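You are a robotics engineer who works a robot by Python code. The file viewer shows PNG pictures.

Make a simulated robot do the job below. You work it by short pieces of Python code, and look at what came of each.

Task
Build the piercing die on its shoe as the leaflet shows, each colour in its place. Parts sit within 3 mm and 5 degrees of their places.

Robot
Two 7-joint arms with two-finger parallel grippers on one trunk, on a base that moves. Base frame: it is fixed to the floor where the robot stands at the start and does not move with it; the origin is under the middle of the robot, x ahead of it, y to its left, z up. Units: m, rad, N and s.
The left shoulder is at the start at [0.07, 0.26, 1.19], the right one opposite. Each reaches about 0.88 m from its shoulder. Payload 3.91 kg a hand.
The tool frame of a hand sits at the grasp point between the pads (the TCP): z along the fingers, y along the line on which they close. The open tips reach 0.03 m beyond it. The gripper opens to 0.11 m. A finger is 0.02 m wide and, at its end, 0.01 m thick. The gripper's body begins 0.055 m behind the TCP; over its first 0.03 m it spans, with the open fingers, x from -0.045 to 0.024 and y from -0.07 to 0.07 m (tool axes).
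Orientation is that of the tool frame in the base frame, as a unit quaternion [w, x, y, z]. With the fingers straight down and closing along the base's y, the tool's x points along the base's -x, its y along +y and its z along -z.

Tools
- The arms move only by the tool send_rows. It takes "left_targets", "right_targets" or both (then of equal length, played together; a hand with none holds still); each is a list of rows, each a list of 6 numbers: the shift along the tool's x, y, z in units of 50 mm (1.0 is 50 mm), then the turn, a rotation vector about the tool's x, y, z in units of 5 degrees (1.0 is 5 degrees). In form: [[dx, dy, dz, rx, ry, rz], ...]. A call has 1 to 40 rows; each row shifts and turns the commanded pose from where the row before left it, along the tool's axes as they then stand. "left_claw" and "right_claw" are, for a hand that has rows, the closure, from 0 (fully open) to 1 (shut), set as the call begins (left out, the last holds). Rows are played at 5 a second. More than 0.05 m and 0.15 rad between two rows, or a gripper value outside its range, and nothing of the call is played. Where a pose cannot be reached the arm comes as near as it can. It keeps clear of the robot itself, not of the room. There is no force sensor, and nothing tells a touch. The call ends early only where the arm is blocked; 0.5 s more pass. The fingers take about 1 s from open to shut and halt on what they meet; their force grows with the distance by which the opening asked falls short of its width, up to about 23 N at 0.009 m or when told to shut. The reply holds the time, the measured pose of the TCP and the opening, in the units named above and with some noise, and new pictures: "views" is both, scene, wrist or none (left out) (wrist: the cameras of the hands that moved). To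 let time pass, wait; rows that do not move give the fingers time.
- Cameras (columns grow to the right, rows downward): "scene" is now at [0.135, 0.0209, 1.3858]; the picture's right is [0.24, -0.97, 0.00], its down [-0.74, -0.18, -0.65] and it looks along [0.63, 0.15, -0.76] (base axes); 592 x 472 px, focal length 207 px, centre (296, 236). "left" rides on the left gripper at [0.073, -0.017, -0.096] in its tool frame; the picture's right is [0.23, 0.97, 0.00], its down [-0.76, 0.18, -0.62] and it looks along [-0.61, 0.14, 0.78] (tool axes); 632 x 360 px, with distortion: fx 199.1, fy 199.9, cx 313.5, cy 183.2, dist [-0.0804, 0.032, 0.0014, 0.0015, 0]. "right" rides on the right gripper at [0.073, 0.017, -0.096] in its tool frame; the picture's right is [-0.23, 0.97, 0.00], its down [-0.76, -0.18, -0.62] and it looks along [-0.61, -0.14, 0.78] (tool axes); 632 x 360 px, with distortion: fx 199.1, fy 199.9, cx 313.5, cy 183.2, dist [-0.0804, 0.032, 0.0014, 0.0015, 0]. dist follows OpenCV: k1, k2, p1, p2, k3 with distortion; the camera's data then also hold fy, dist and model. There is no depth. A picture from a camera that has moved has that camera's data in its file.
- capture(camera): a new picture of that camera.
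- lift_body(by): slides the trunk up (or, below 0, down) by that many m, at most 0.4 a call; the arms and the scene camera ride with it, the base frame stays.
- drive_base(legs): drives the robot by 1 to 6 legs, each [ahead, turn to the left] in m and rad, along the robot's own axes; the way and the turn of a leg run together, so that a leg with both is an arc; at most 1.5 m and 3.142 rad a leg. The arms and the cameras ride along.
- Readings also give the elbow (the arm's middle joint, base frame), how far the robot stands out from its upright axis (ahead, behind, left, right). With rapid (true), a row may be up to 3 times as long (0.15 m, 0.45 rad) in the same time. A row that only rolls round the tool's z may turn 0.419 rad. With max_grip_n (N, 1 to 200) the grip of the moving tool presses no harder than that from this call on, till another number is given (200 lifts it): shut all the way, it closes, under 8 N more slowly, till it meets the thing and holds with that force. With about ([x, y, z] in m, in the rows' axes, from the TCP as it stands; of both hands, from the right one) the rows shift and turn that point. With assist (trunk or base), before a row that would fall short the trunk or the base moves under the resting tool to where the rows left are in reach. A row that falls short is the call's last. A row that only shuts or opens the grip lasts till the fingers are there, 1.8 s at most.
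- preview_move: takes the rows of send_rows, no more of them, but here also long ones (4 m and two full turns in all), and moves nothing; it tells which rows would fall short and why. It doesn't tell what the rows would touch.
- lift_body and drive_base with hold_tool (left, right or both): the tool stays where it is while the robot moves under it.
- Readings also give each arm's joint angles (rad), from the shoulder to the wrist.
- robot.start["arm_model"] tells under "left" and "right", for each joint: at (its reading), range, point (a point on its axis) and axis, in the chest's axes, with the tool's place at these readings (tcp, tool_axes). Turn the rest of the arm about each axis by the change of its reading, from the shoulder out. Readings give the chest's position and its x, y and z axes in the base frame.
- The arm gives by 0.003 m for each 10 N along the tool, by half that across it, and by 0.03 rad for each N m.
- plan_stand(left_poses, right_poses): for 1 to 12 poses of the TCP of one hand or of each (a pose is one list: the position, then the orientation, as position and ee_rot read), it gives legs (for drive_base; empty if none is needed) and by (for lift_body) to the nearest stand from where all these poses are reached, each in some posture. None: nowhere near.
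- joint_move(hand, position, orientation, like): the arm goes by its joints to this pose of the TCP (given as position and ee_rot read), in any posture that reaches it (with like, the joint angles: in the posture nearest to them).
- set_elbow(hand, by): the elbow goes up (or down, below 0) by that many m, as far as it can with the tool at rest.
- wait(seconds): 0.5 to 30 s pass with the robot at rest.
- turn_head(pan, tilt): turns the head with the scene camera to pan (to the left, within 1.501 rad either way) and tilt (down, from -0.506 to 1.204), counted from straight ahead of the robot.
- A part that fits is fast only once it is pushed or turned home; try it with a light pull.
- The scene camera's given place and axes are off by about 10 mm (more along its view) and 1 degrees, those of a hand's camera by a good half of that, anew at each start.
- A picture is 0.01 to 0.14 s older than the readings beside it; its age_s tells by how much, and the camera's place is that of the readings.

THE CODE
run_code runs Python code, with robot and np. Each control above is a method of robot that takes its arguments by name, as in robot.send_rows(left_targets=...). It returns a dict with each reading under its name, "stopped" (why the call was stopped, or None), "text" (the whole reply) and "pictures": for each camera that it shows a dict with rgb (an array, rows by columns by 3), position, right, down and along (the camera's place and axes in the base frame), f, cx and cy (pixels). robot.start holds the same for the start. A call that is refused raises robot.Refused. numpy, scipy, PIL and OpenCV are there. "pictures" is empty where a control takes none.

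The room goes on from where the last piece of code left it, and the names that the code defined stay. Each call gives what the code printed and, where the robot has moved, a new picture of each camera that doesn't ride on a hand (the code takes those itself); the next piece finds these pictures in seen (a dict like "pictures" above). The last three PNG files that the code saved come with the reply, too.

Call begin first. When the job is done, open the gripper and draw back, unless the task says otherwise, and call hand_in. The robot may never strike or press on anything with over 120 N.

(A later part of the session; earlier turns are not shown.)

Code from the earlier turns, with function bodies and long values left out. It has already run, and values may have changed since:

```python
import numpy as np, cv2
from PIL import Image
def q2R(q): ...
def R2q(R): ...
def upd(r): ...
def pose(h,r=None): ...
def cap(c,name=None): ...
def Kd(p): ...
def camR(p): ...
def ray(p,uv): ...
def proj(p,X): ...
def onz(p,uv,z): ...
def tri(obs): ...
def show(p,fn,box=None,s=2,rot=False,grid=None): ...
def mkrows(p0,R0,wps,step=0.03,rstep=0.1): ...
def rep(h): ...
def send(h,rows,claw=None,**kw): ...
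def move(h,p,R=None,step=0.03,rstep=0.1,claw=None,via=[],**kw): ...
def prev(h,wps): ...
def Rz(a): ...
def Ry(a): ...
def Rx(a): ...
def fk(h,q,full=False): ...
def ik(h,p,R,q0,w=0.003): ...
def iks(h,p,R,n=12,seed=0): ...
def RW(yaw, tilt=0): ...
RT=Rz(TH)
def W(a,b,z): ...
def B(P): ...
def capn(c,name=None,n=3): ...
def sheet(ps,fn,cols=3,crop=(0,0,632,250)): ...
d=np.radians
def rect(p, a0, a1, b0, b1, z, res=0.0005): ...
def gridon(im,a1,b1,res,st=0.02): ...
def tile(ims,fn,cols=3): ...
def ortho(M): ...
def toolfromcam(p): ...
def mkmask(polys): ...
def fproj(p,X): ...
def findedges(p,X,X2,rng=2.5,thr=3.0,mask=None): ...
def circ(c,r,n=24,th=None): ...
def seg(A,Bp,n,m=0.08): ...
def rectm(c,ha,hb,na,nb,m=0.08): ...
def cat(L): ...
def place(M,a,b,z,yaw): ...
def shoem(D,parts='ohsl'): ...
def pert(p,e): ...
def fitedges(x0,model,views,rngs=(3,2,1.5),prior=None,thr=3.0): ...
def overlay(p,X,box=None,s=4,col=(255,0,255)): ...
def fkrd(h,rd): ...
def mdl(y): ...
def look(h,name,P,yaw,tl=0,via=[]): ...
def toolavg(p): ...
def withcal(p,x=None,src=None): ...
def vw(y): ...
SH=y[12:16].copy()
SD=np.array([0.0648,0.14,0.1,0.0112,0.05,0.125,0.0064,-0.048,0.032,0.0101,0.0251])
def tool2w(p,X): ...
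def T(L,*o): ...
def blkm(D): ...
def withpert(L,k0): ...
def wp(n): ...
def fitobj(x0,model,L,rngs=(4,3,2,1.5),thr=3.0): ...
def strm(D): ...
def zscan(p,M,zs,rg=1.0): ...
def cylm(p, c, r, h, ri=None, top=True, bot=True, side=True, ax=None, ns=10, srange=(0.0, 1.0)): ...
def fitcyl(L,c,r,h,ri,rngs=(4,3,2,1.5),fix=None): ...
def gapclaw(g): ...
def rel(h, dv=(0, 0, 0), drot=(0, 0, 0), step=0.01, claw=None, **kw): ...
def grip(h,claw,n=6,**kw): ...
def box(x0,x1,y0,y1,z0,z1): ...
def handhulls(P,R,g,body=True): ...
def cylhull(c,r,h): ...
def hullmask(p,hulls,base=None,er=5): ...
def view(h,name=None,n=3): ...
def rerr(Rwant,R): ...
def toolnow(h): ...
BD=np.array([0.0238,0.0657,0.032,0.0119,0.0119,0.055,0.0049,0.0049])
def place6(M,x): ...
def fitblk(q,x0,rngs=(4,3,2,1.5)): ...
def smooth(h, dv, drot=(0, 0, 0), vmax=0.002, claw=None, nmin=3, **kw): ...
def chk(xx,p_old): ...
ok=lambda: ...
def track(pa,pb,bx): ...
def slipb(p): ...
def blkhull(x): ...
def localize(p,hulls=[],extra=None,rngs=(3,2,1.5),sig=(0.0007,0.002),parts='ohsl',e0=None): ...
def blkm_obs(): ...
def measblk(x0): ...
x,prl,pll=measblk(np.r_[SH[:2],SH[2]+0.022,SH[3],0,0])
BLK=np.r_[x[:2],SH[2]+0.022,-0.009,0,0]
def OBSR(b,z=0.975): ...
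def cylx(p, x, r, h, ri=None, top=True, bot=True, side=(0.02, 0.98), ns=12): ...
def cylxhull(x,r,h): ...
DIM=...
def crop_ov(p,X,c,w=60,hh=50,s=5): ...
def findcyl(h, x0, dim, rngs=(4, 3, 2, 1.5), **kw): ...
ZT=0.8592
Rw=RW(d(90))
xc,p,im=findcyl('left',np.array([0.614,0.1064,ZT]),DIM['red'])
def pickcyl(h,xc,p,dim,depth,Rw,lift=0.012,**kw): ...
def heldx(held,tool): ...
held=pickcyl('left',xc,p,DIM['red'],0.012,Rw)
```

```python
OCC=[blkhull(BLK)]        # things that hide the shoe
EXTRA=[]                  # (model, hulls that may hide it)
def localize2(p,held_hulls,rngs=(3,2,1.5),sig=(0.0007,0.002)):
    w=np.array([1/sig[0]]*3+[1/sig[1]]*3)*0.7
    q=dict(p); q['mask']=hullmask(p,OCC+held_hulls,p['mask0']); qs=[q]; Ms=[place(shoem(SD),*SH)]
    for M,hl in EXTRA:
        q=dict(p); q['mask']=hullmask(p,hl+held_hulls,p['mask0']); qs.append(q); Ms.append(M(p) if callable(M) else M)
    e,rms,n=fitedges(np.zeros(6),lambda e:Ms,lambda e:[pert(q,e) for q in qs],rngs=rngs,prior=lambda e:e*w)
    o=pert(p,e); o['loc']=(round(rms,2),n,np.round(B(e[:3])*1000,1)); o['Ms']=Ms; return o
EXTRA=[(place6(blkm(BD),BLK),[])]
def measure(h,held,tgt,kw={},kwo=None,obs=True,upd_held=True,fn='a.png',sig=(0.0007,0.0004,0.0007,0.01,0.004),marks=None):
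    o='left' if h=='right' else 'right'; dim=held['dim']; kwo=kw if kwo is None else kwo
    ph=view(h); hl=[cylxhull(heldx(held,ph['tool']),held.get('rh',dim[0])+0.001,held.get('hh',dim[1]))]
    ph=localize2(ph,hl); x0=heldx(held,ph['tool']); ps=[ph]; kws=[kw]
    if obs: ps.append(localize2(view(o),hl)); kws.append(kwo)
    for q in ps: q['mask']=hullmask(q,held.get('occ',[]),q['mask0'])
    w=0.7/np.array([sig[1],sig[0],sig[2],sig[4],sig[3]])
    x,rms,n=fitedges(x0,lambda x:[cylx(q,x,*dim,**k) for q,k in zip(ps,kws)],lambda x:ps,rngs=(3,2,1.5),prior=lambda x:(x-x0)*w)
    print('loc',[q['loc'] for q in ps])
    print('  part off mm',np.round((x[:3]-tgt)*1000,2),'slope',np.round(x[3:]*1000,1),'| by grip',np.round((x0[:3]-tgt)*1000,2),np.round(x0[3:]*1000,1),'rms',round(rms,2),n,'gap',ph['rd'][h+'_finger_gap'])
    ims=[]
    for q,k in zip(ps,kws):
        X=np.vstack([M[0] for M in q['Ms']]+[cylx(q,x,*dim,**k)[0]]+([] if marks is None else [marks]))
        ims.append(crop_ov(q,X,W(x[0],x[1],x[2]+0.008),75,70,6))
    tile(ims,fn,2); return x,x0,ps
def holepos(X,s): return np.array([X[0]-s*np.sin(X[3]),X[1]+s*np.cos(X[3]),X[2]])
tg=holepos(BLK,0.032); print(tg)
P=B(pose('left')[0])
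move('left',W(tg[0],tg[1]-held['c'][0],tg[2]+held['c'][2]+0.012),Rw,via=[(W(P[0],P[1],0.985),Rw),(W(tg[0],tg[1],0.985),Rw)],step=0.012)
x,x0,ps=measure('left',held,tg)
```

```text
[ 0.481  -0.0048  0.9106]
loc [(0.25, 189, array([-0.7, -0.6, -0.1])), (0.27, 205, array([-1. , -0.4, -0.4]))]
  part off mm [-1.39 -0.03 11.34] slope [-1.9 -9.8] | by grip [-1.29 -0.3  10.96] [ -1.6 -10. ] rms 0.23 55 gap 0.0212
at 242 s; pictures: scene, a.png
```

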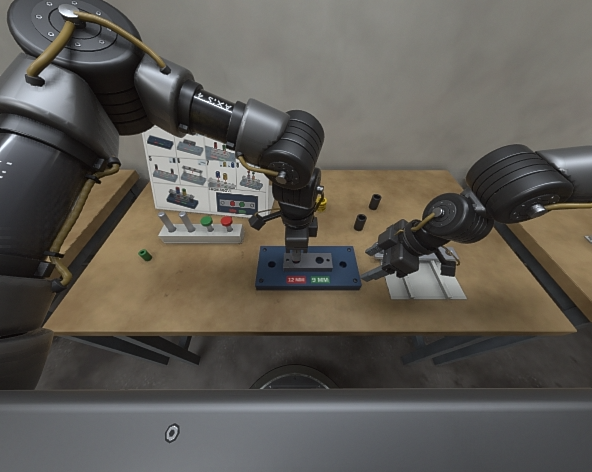

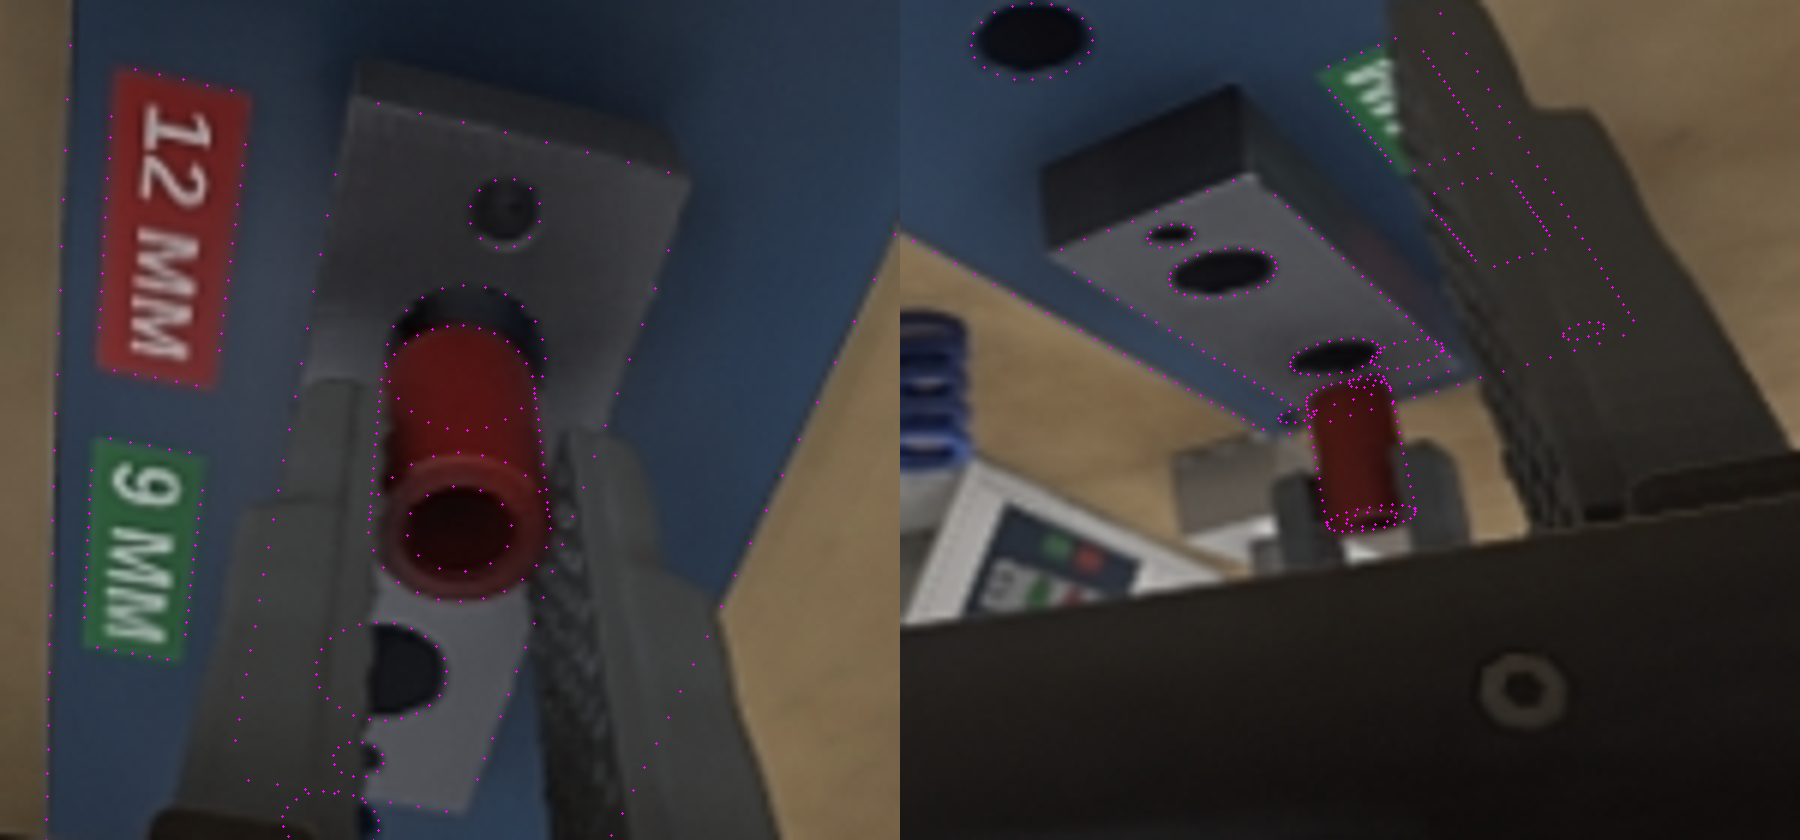

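```python
def nudge(h,x,ps,goal,g=0.8,gr=0.7,vmax=0.0015,gz=1.0):
    rot=np.array([x[4],-x[3],0])*gr
    if np.abs(x[3:]).max()<0.003: rot*=0
    dv=(np.array(goal)-x[:3])*[g,g,gz]-np.cross(rot,x[:3]-B(ps[0]['tool'][0]))
    r=smooth(h,dv,rot,vmax=vmax); return r
def centre(h,held,tg,dz,x,ps,tol=0.0004,n=5,**kw):
    for i in range(n):
        nudge(h,x,ps,tg+[0,0,dz],g=0.9 if i==0 else 0.65)
        x,x0,ps=measure(h,held,tg,**kw)
        if np.hypot(*(x[:2]-tg[:2]))<tol and np.abs(x[3:]).max()<0.008 and abs(x[2]-tg[2]-dz)<0.0015: break
    return x,ps
x,ps=centre('left',held,tg,0.0025,x,ps)
```

```text
loc [(0.26, 178, array([ 0. ,  0.2, -0.1])), (0.28, 182, array([-1. , -0.6, -0.3]))]
  part off mm [-0.06 -0.83  2.67] slope [ 0.4 -2. ] | by grip [-0.03 -0.98  2.55] [ 0.5 -1.4] rms 0.34 64 gap 0.0212
loc [(0.26, 175, array([ 0.3, -0.2, -0.3])), (0.28, 186, array([-1. , -0.6, -0.3]))]
  part off mm [ 0.22 -0.35  2.33] slope [-0.7 -2.4] | by grip [ 0.22 -0.48  2.22] [-0.6 -2.1] rms 0.34 65 gap 0.0212
loc [(0.27, 179, array([ 0.1, -0.6,  0.1])), (0.28, 186, array([-1. , -0.5, -0.3]))]
  part off mm [ 0.41 -0.    3.14] slope [-0.3 -1.9] | by grip [ 0.45 -0.29  2.71] [ 0.  -2.4] rms 0.31 59 gap 0.0212
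loc [(0.27, 179, array([ 0.1, -0.6,  0.1])), (0.28, 185, array([-1. , -0.5, -0.3]))]
  part off mm [ 0.44 -0.19  2.74] slope [-0.2 -3.5] | by grip [ 0.45 -0.28  2.71] [ 0.  -2.4] rms 0.35 61 gap 0.0212
loc [(0.27, 172, array([-0.1, -0.2, -0.2])), (0.27, 181, array([-1.1, -0.5, -0.3]))]
  part off mm [0.08 0.25 0.74] slope [ 0.2 -3.5] | by grip [0.03 0.47 1.26] [ 0.2 -1.8] rms 0.32 63 gap 0.0212
at 253 s; pictures: scene, a.png
```

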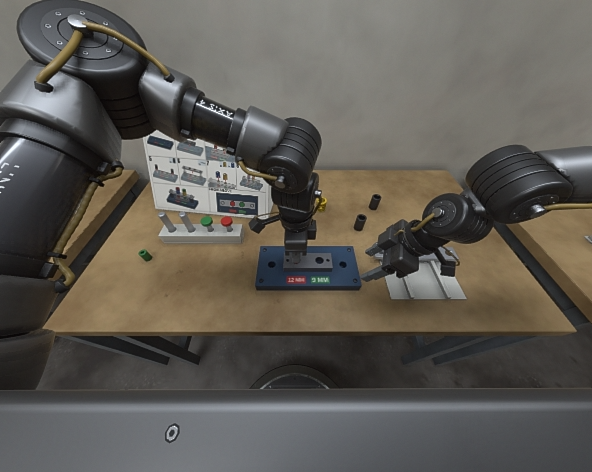

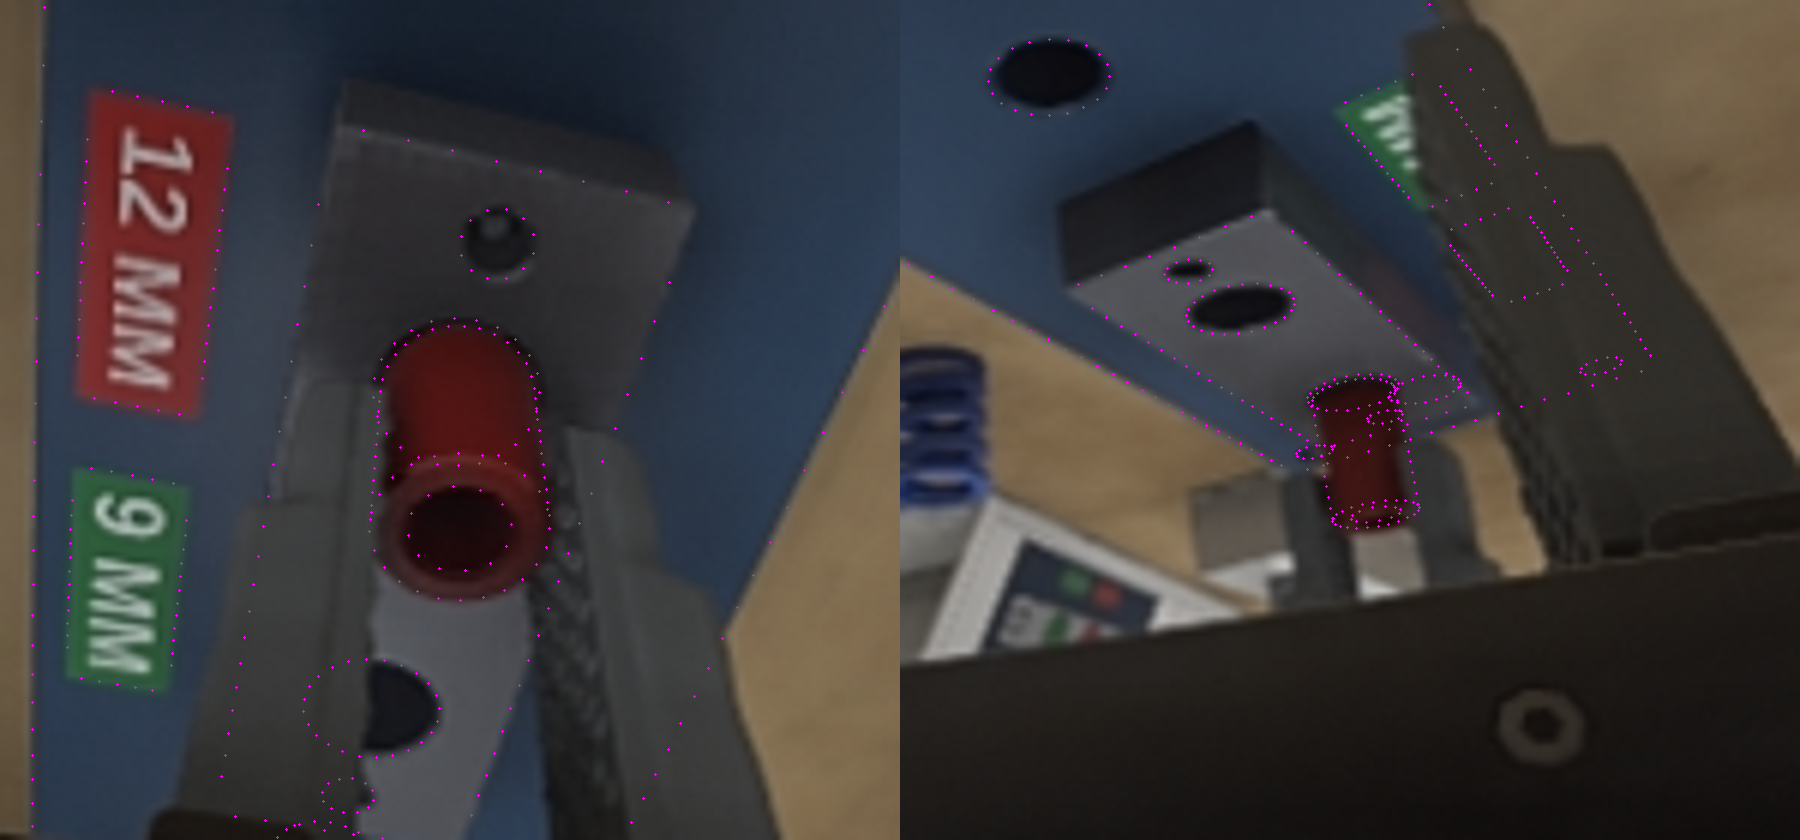

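```python
def insert(h,held,tg,x,ps,depths,zvis=None,obs=True,top=True,g=0.5,vmax=0.001):
    for dz in depths:
        nudge(h,x,ps,tg+[0,0,dz],g=g,gr=0.4,vmax=vmax)
        s0=min(0.9,max(0.02,(-dz+0.002)/held['dim'][1]))
        x,x0,ps=measure(h,held,tg,kw=dict(bot=False,side=(s0,0.98),top=top),obs=obs,sig=(0.001,0.0005,0.003,0.02,0.004))
        if abs(x[2]-x0[2])>0.0015 or x[2]-tg[2]-dz>0.0025 or abs(x[4]-x0[4])>0.02: print('CHECK: resists or slid'); return x,ps,False
    return x,ps,True
x,ps,okk=insert('left',held,tg,x,ps,[-0.004,-0.010,-0.018])
```

```text
loc [(0.25, 171, array([-0.6, -1. , -0.4])), (0.27, 180, array([-1. , -0.5, -0.2]))]
  part off mm [-0.21  0.42 -1.78] slope [0.2 3.6] | by grip [-0.13 -0.1  -2.85] [ 0.5 -1.8] rms 0.25 30 gap 0.0212
loc [(0.26, 160, array([ 0.7, -0.6,  0.8])), (0.29, 175, array([-1.1, -0.6, -0.3]))]
  part off mm [-0.34  0.13 -9.98] slope [-1.4  3.7] | by grip [ -0.21  -0.13 -10.68] [-1.2 -1.4] rms 0.28 20 gap 0.0212
loc [(0.27, 150, array([0.2, 0.2, 0.9])), (0.28, 164, array([-1.1, -0.7, -0.3]))]
  part off mm [ -0.6    0.18 -17.45] slope [0.  5.6] | by grip [ -0.4   -0.25 -18.52] [ 0.4 -1.4] rms 0.29 22 gap 0.0212
at 264 s; pictures: scene, a.png
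```

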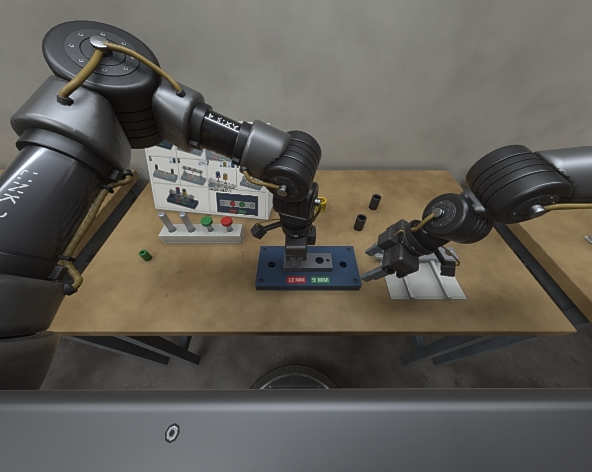

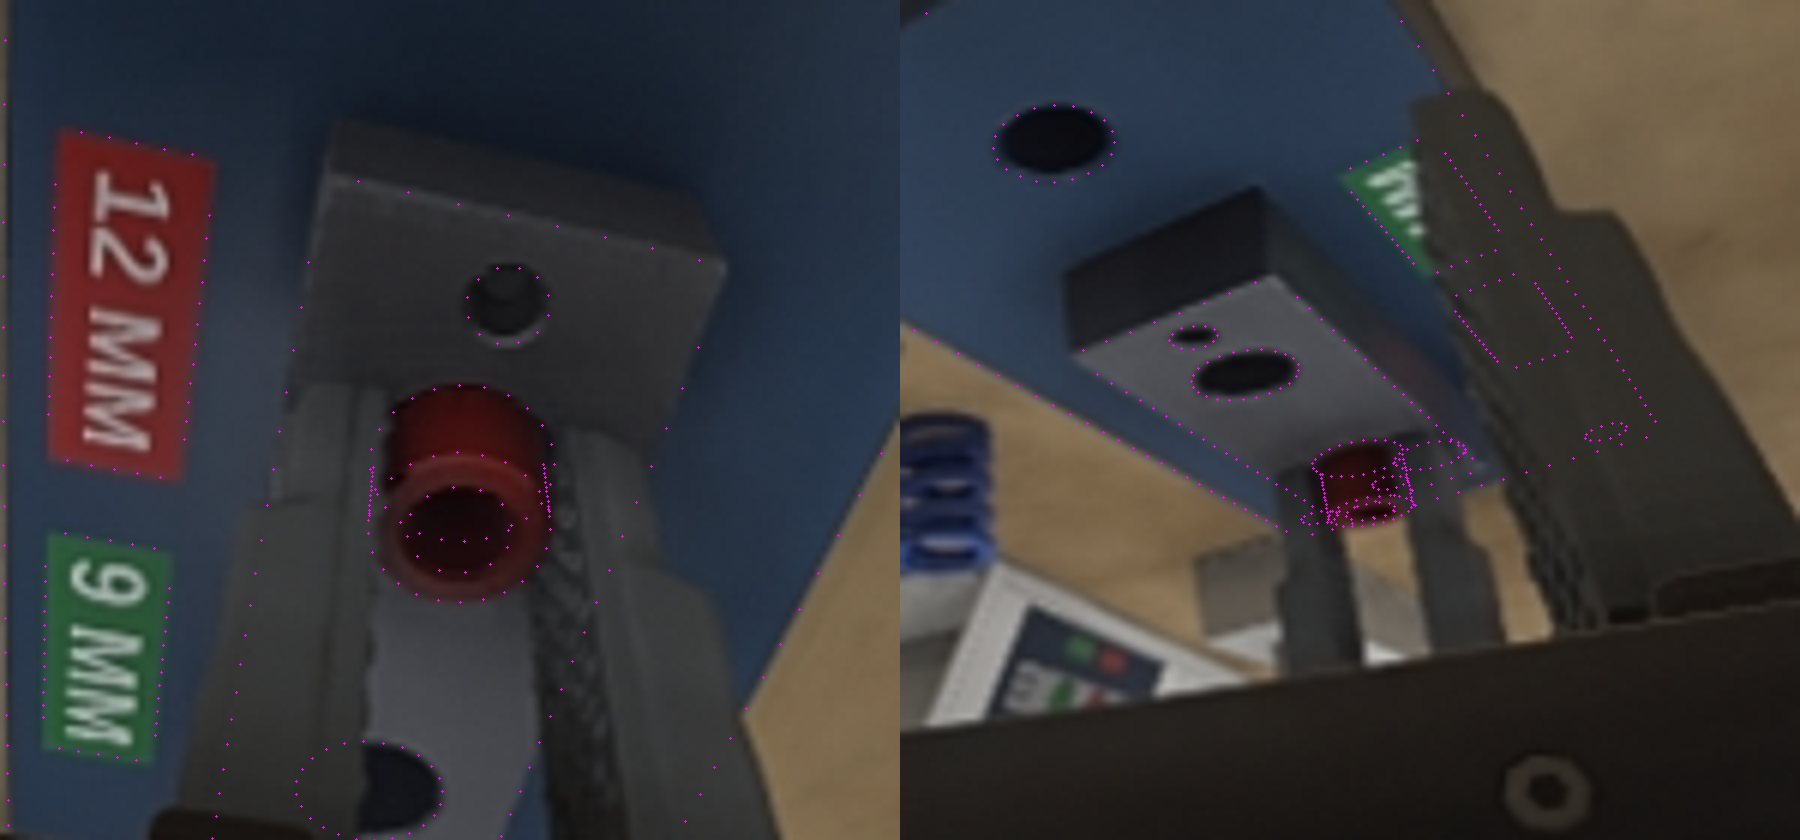

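```python
def seated(h,x0,dim,kw,occ=[],obs=True,fn='a.png',kwo=None):
    o='left' if h=='right' else 'right'
    hl=[cylxhull(x0,dim[0]+0.001,dim[1])]
    ps=[localize2(view(k),hl) for k in ([h,o] if obs else [h])]
    for q in ps: q['mask']=hullmask(q,occ,q['mask0'])
    x,rms,n=fitedges(x0,lambda x:[cylx(q,x,*dim,**kw) for q in ps],lambda x:ps,rngs=(4,3,2,1.5),prior=lambda x:(x-x0)*np.array([700,700,50,50,50]))
    print('loc',[q['loc'] for q in ps]); print('seated',x,'off mm',np.round((x-x0)*1000,1),round(rms,2),n)
    tile([crop_ov(q,cylx(q,x,*dim,**kw)[0],W(x[0],x[1],x[2]+dim[1]*0.7),75,70,6) for q in ps],fn,2); return x,ps
grip('left',gapclaw(0.045),5)
rel('left',(0,0,0.035),step=0.008)
xr,ps=seated('left',np.r_[tg[:2],SH[2],0,0],DIM['red'],dict(bot=False,side=(0.75,0.98)))
```

```text
gap 0.0453
loc [(0.27, 196, array([-0.1, -0.6,  0.2])), (0.27, 178, array([-1. , -0.6, -0.3]))]
seated [ 0.4804 -0.0048  0.8906 -0.0024  0.0046] off mm [-0.7  0.1  2.  -2.4  4.6] 0.3 117
at 267 s; pictures: scene, a.png
```

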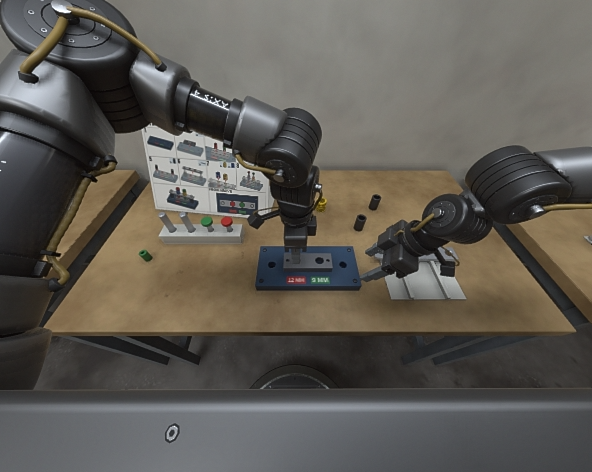

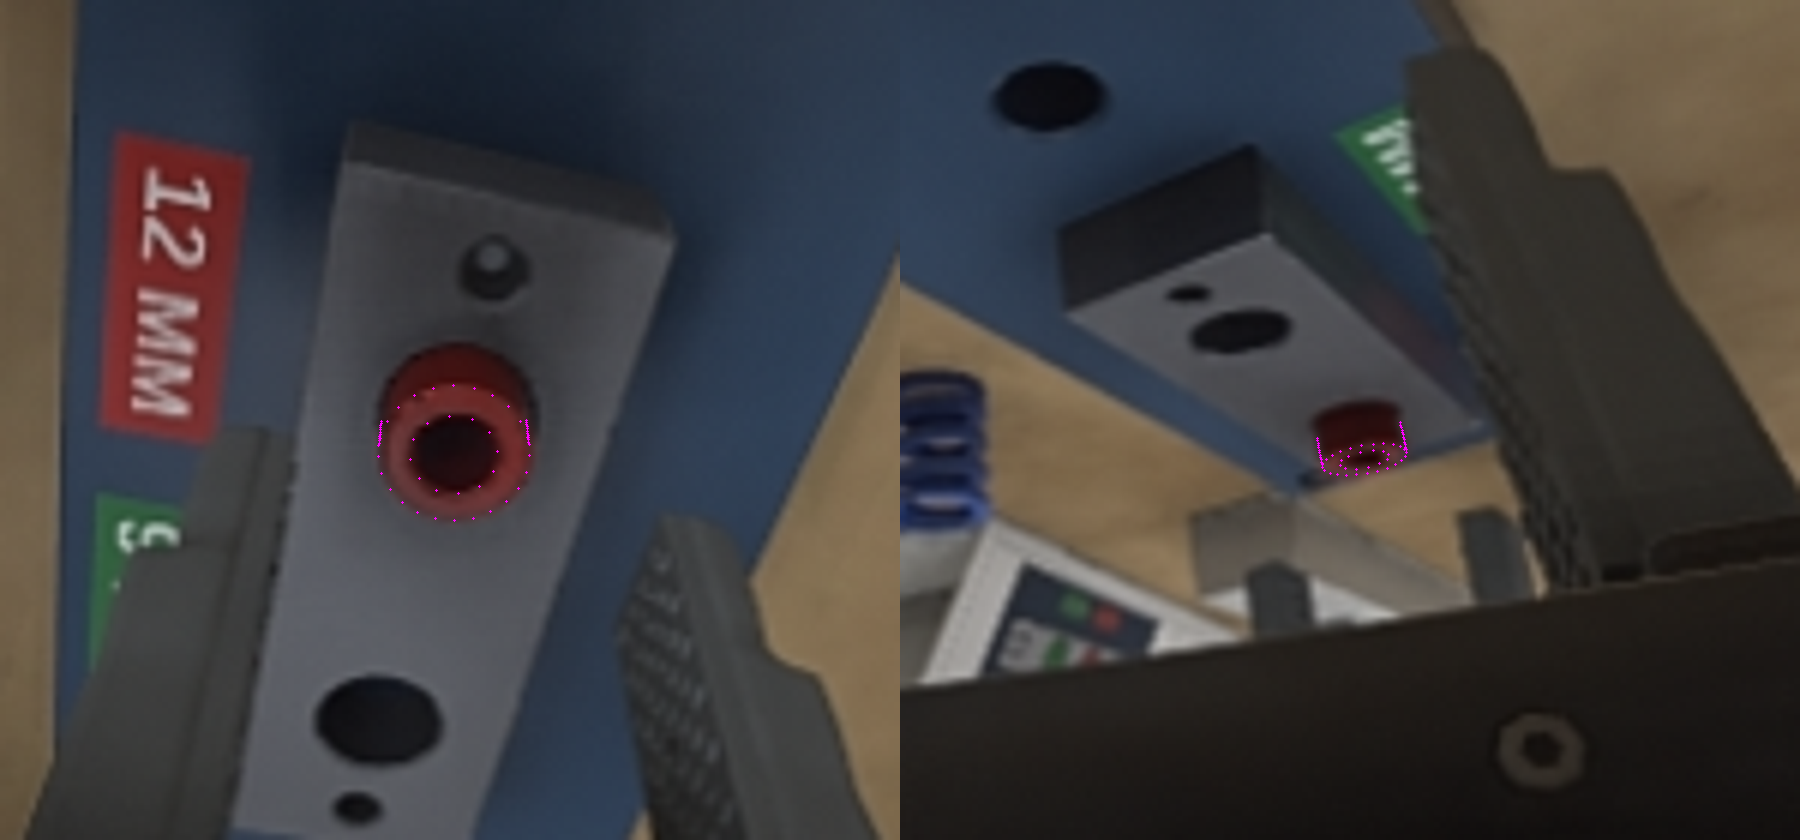

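```python
def press(h,xy,ztop,over=0.003,up=0.03):
    o='left' if h=='right' else 'right'
    grip(h,1.0,6)
    p=localize2(view(h),[]); P=B(p['tool'][0])
    rel(h,np.r_[xy,ztop+0.03+0.004]-P,step=0.005)
    p=localize2(view(h),[]); P=B(p['tool'][0])
    smooth(h,np.r_[xy,ztop+0.03-over]-P,vmax=0.001)
    p=localize2(view(h),[]); print('tips at',B(p['tool'][0])-[0,0,0.03],'asked',ztop-over)
    po=view(o)
    rel(h,(0,0,up),step=0.008); return po
before=view('right',n=6)
mid=press('left',xr[:2],0.9228,0.004)
after=view('right',n=6)
c=W(xr[0],xr[1],0.918)
tile([crop_ov(q,W(0,0,0)[None],c,25,25,12) for q in (before,mid,after)],'a.png',3)
u=fproj(before,c[None])[0].astype(int); print(track(before,after,(u[0]-10,u[1]-2,u[0]+10,u[1]+10)),track(before,after,(u[0]-40,u[1]-30,u[0]-15,u[1]-10)))
```

```text
gap 0.0
tips at [ 0.4801 -0.0055  0.9238] asked 0.9188
[-0.1263 -0.0988] [-0.1519 -0.1025]
at 277 s; pictures: scene, a.png
```

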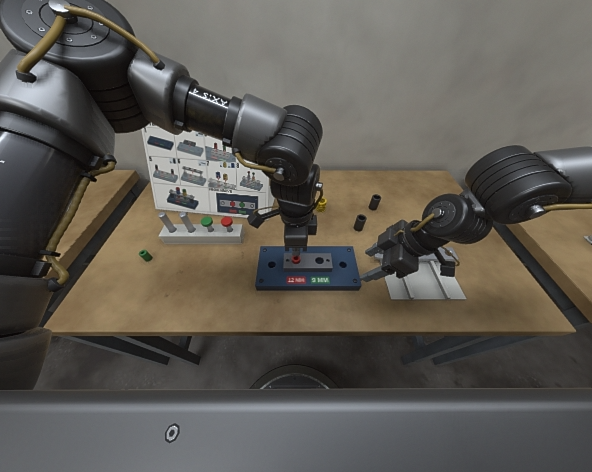

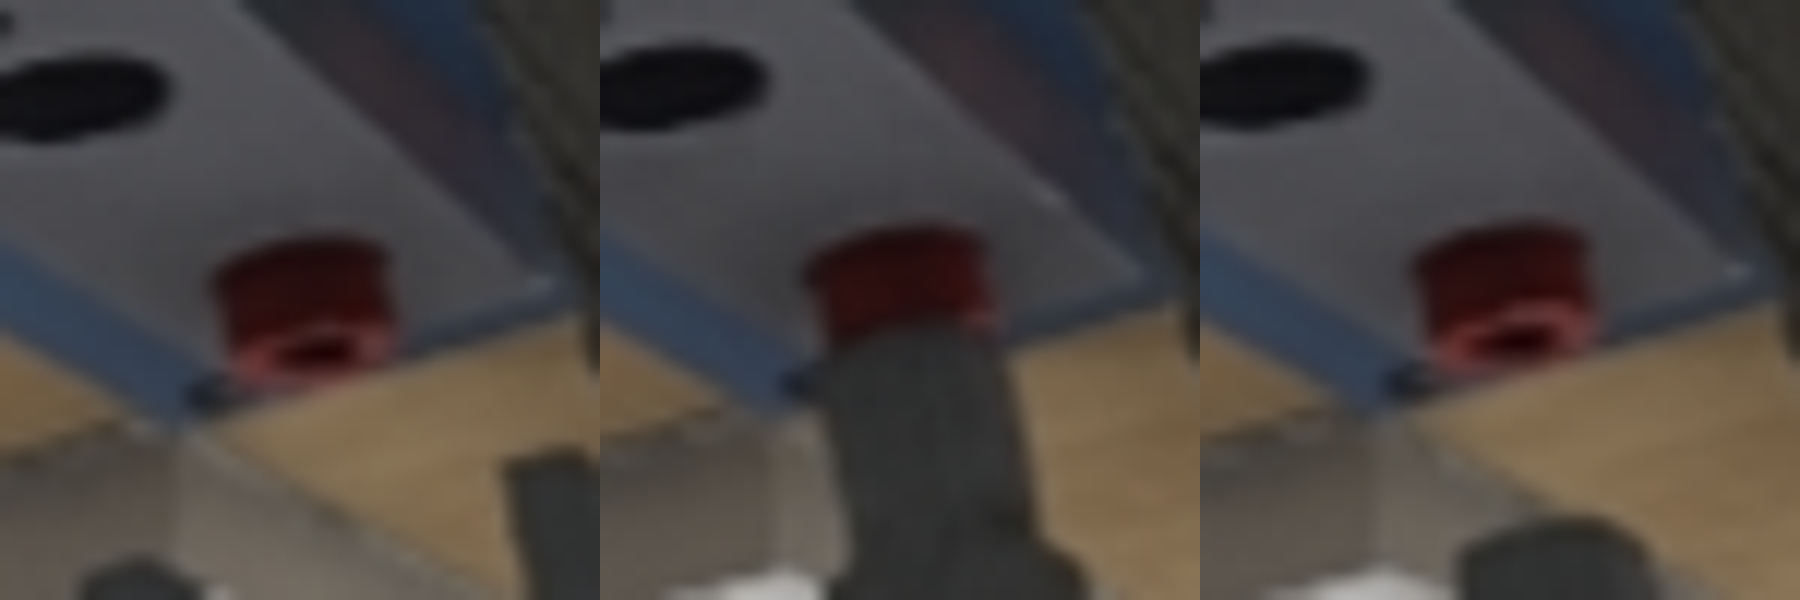

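```python
DIM['red']=(0.0109,0.0325,0.0063);DIM['green']=(0.0109,0.0325,0.0049)
redhull=cylhull(W(xr[0],xr[1],0.923),0.011,0.013)
OCC.append(redhull); EXTRA=[(place6(blkm(BD),BLK),[redhull])]
Rg=RW(d(125))
move('left',W(0.5197,0.4416,0.965),Rg,via=[(W(0.46,0.05,1.03),Rw),(W(0.47,0.40,1.04),Rg),(W(0.5197,0.4416,1.02),Rg)],claw=gapclaw(0.05),step=0.025)
xc,p,im=findcyl('left',np.array([0.5197,0.4416,0.8603]),DIM['green']); Image.fromarray(im).save('a.png'); print(rerr(Rg,p['tool'][1]))
show(p,'b.png',s=2)
```

```text
part [0.5197 0.4426] 0.22 74 tool [0.5185 0.4426 0.9628] diff mm [1.1705 0.0214]
[ 0.0036 -0.0026  0.0002]
at 283 s; pictures: scene, a.png, b.png
```

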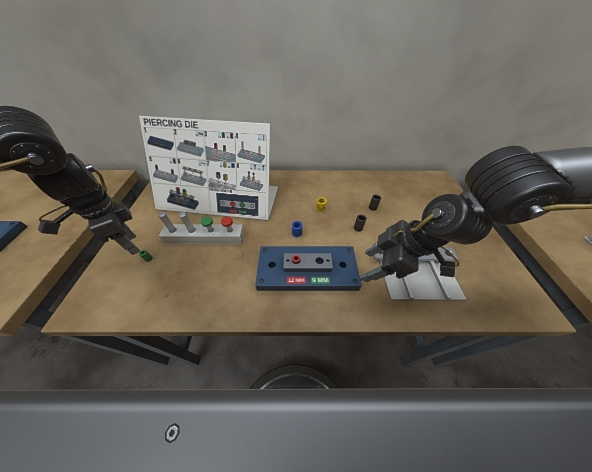

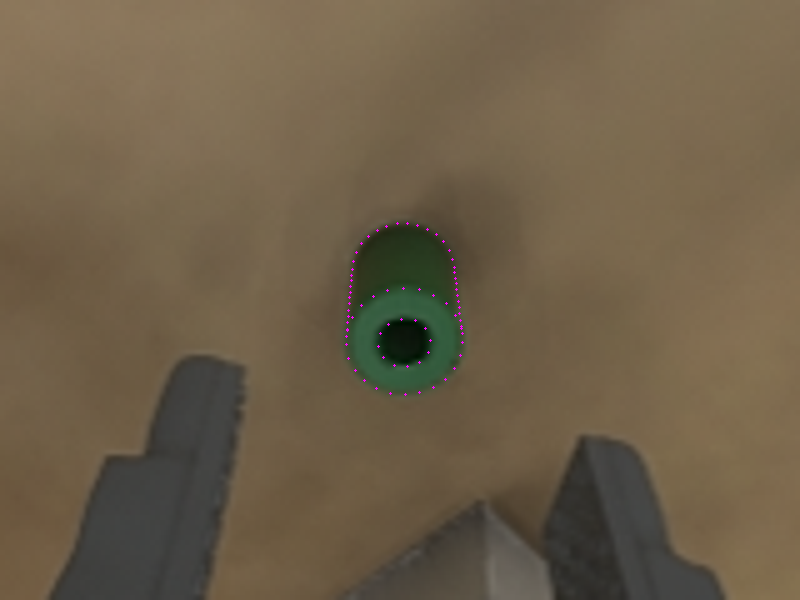

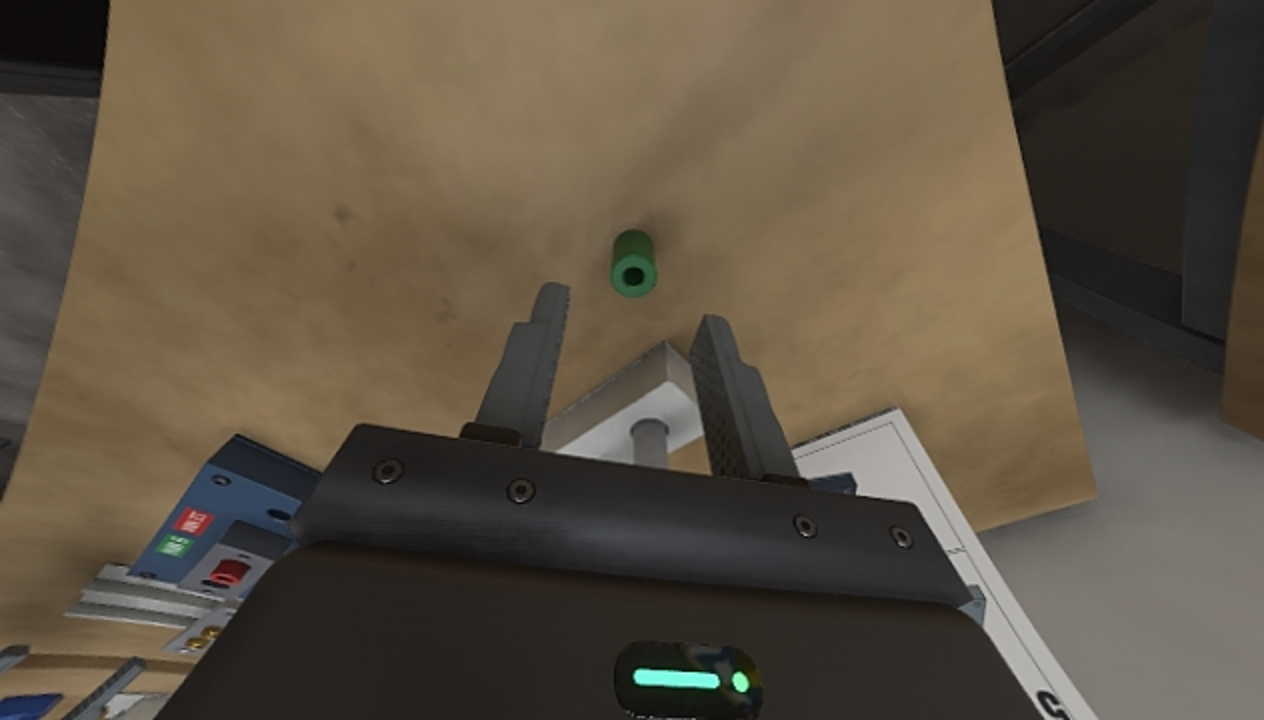

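```python
held=pickcyl('left',xc,p,DIM['green'],0.012,Rg)
```

```text
part [0.5203 0.443 ] 0.22 73 tool [0.5196 0.442  0.9296] diff mm [0.7416 1.0479]
part [0.5184 0.4437] 0.24 74 tool [0.5182 0.4447 0.9104] diff mm [ 0.2265 -1.0041]
part [0.5187 0.442 ] 0.23 73 tool [0.5181 0.4423 0.9117] diff mm [ 0.5395 -0.2369]
part [0.5197 0.4419] 0.22 74 tool [0.5195 0.4413 0.9106] diff mm [0.2445 0.6881]
tilt [-0.0045 -0.0005  0.0014]
gap 0.0279
gap 0.0213
part [0.5193 0.4418] 0.22 39 tool [0.5196 0.4413 0.9102] diff mm [-0.3437  0.4592]
gap 0.0213 held [0.0007 0.0001 0.0499] [-0.0017 -0.0027 -1.    ]
at 295 s; pictures: scene, a.png
```

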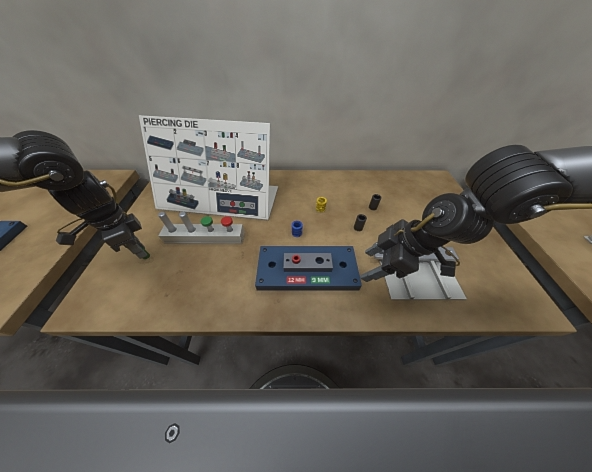

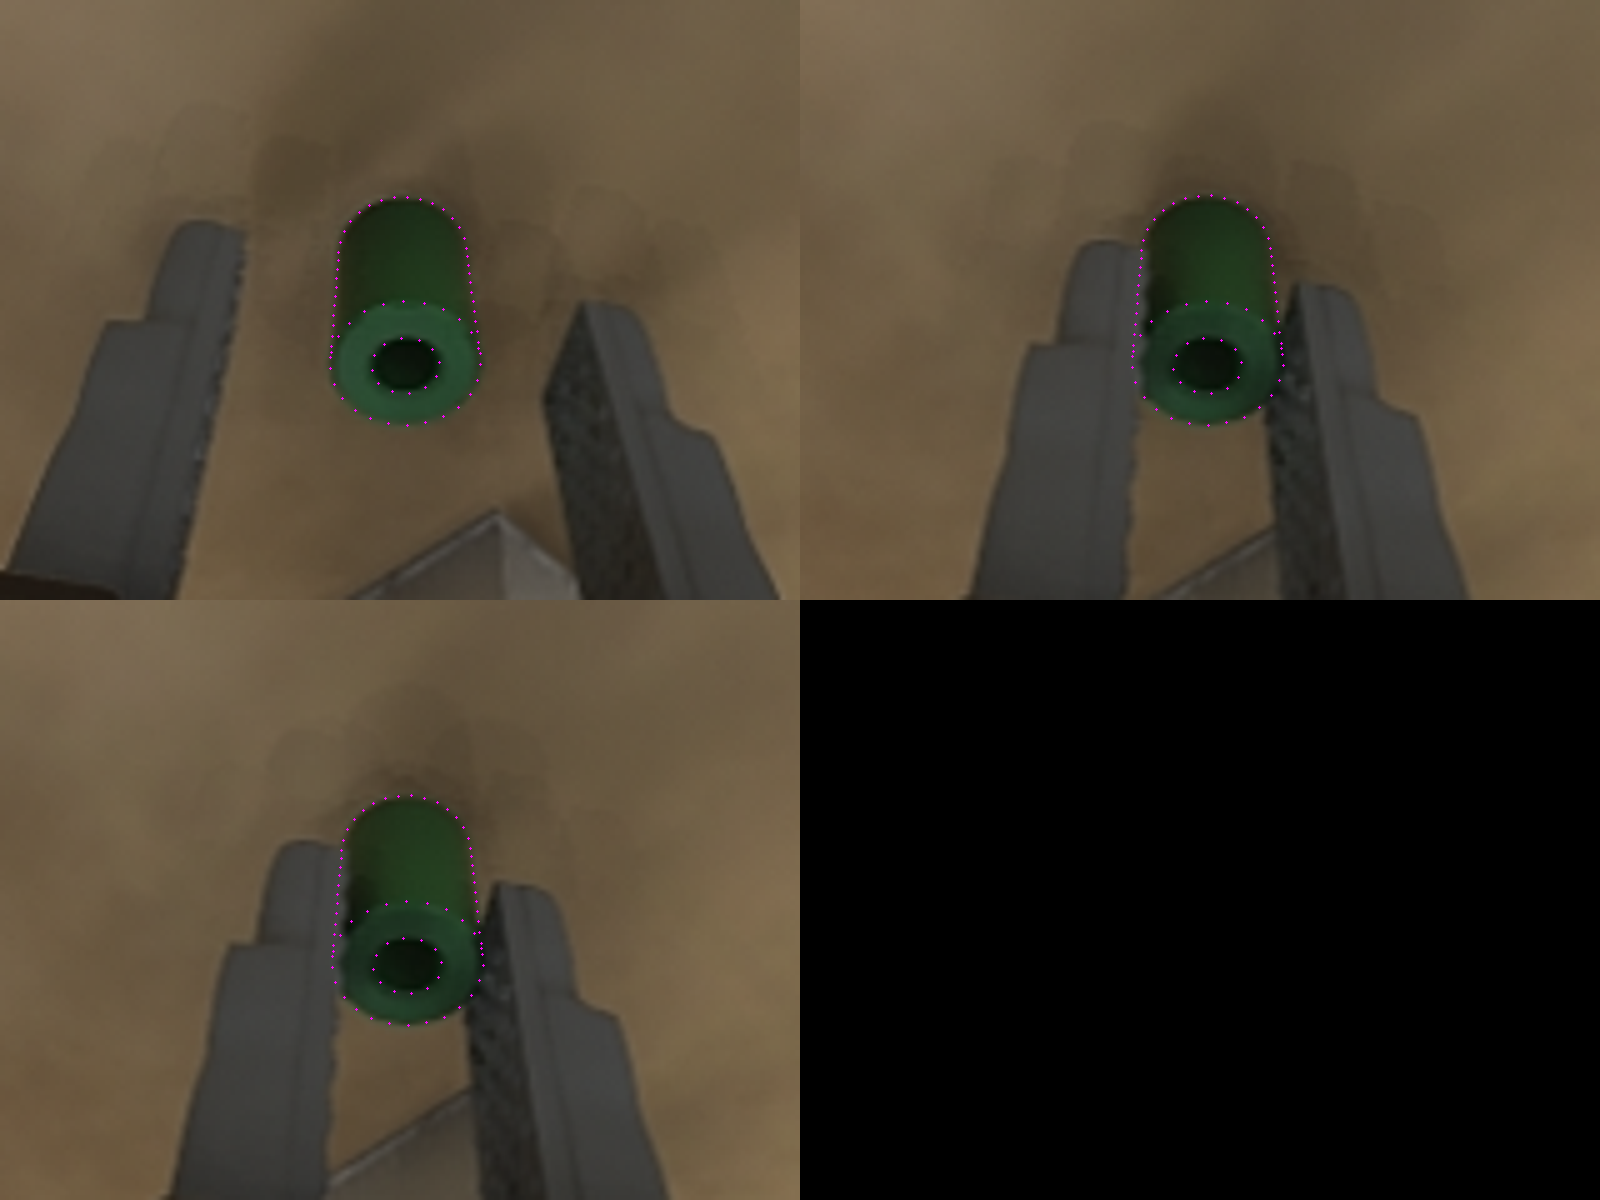

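```python
move('right',*OBSR(-0.235),step=0.02)
tg=holepos(BLK,-0.032)+[-0.0003,0,0]; print(tg)
P=B(pose('left')[0])
wps=[(W(P[0]-0.01,P[1],1.0),Rg),(W(0.46,0.36,1.0),Rg),(W(0.47,0.15,1.0),Rw),(W(tg[0],tg[1],0.995),Rw),(W(tg[0],tg[1]-held['c'][0],tg[2]+held['c'][2]+0.012),Rw)]
r=prev('left',wps)
if 'every row' in r['text']:
    move('left',*wps[-1],via=wps[:-1],step=0.013)
    x,x0,ps=measure('left',held,tg)
    x,ps=centre('left',held,tg,0.003,x,ps,tol=0.0005)
```

```text
[ 0.4802 -0.0688  0.9106]
every row is in reach
loc [(0.25, 182, array([ 0.3, -0.1,  0.6])), (0.27, 133, array([-0.3, -0.3, -0.4]))]
  part off mm [ 1.71 -1.34 10.17] slope [-1. -4.] | by grip [ 1.67 -1.06 10.44] [-0.7 -6.9] rms 0.29 64 gap 0.0213
loc [(0.24, 174, array([-0.4, -0.1,  0.6])), (0.28, 115, array([-0.3, -0.4, -0.3]))]
  part off mm [ 0.1  -0.5   3.54] slope [-1.9 -2.9] | by grip [-0.01 -0.31  3.75] [-1.5 -5.8] rms 0.27 51 gap 0.0213
loc [(0.25, 173, array([-0.3,  0.4,  0.7])), (0.28, 115, array([-0.3, -0.5, -0.3]))]
  part off mm [-0.35 -0.51  1.46] slope [-2.2 -4. ] | by grip [-0.42 -0.11  2.05] [-1.9 -5.7] rms 0.34 64 gap 0.0213
loc [(0.24, 175, array([ 0.3,  0.3, -0.1])), (0.28, 117, array([-0.3, -0.4, -0.3]))]
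  part off mm [ 0.19 -0.45  3.43] slope [-1.7 -3.2] | by grip [ 0.16 -0.2   3.76] [-1.4 -5.8] rms 0.28 52 gap 0.0213
at 315 s; pictures: scene, a.png
```

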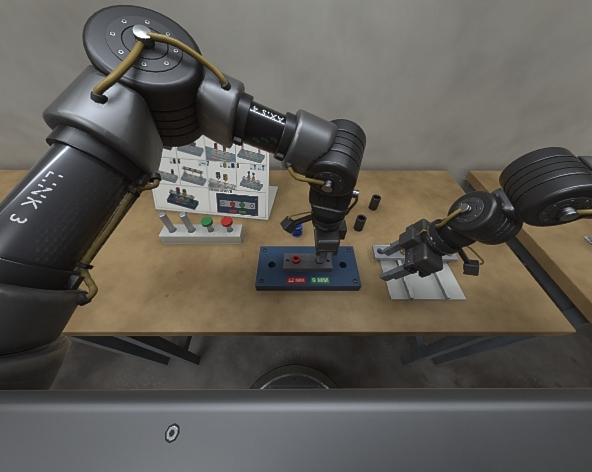

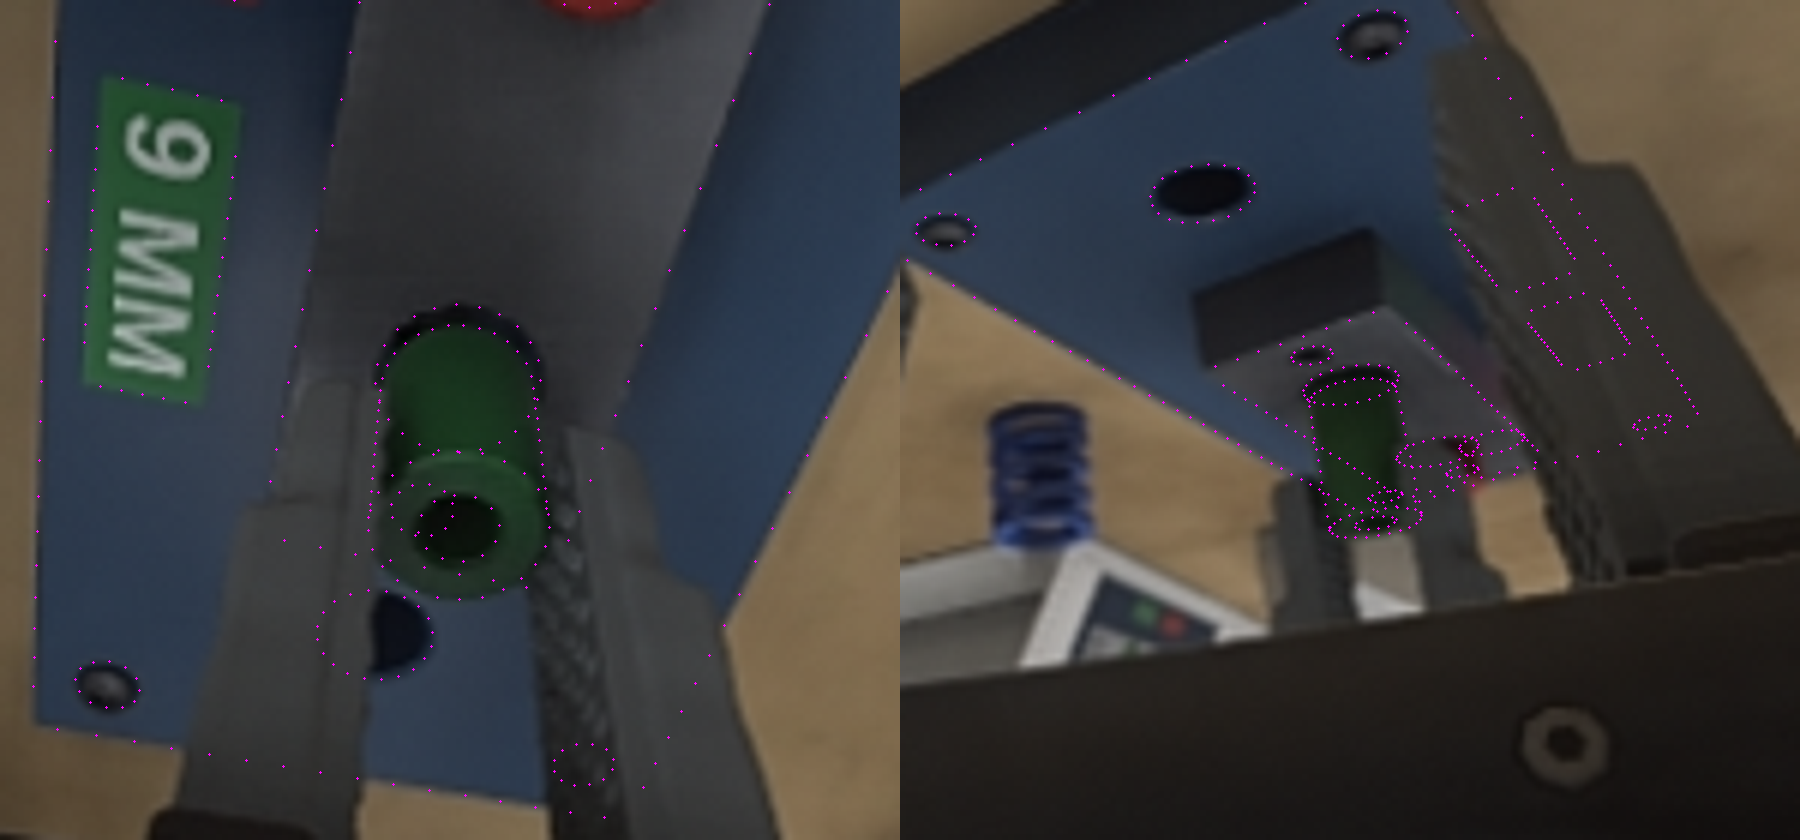

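```python
x,ps,okk=insert('left',held,tg,x,ps,[-0.003,-0.010,-0.018])
if okk:
    grip('left',gapclaw(0.045),5)
    rel('left',(0,0,0.035),step=0.008)
    xg,ps=seated('left',np.r_[tg[:2],SH[2]+0.0017,0,0],DIM['green'],dict(bot=False,side=(0.75,0.98)),fn='b.png')
```

```text
loc [(0.24, 171, array([-0. ,  0.2, -0.2])), (0.28, 104, array([-0.3, -0.4, -0.3]))]
  part off mm [ 0.08  0.52 -3.34] slope [-4.   1.8] | by grip [ 0.02  0.54 -3.2 ] [-3.7  1.2] rms 0.27 35 gap 0.0213
loc [(0.24, 172, array([ 0.3,  0.3, -0.2])), (0.28, 98, array([-0.3, -0.5, -0.3]))]
  part off mm [-0.    0.33 -8.59] slope [-4.   3.9] | by grip [-0.    0.39 -8.55] [-4.   0.8] rms 0.3 24 gap 0.0213
loc [(0.23, 163, array([-0.1,  0.2,  0.4])), (0.29, 88, array([-0.3, -0.4, -0.4]))]
  part off mm [ -0.12   0.47 -18.37] slope [-2.8  1.1] | by grip [ -0.01   0.35 -18.5 ] [-2.7 -1. ] rms 0.27 25 gap 0.0213
gap 0.045
loc [(0.24, 205, array([ 0.7,  0. , -0. ])), (0.27, 117, array([-0.3, -0.4, -0.4]))]
seated [ 0.4801 -0.0691  0.89    0.0027  0.0031] off mm [-0.1 -0.2 -0.3  2.7  3.1] 0.3 110
at 330 s; pictures: scene, a.png, b.png
```

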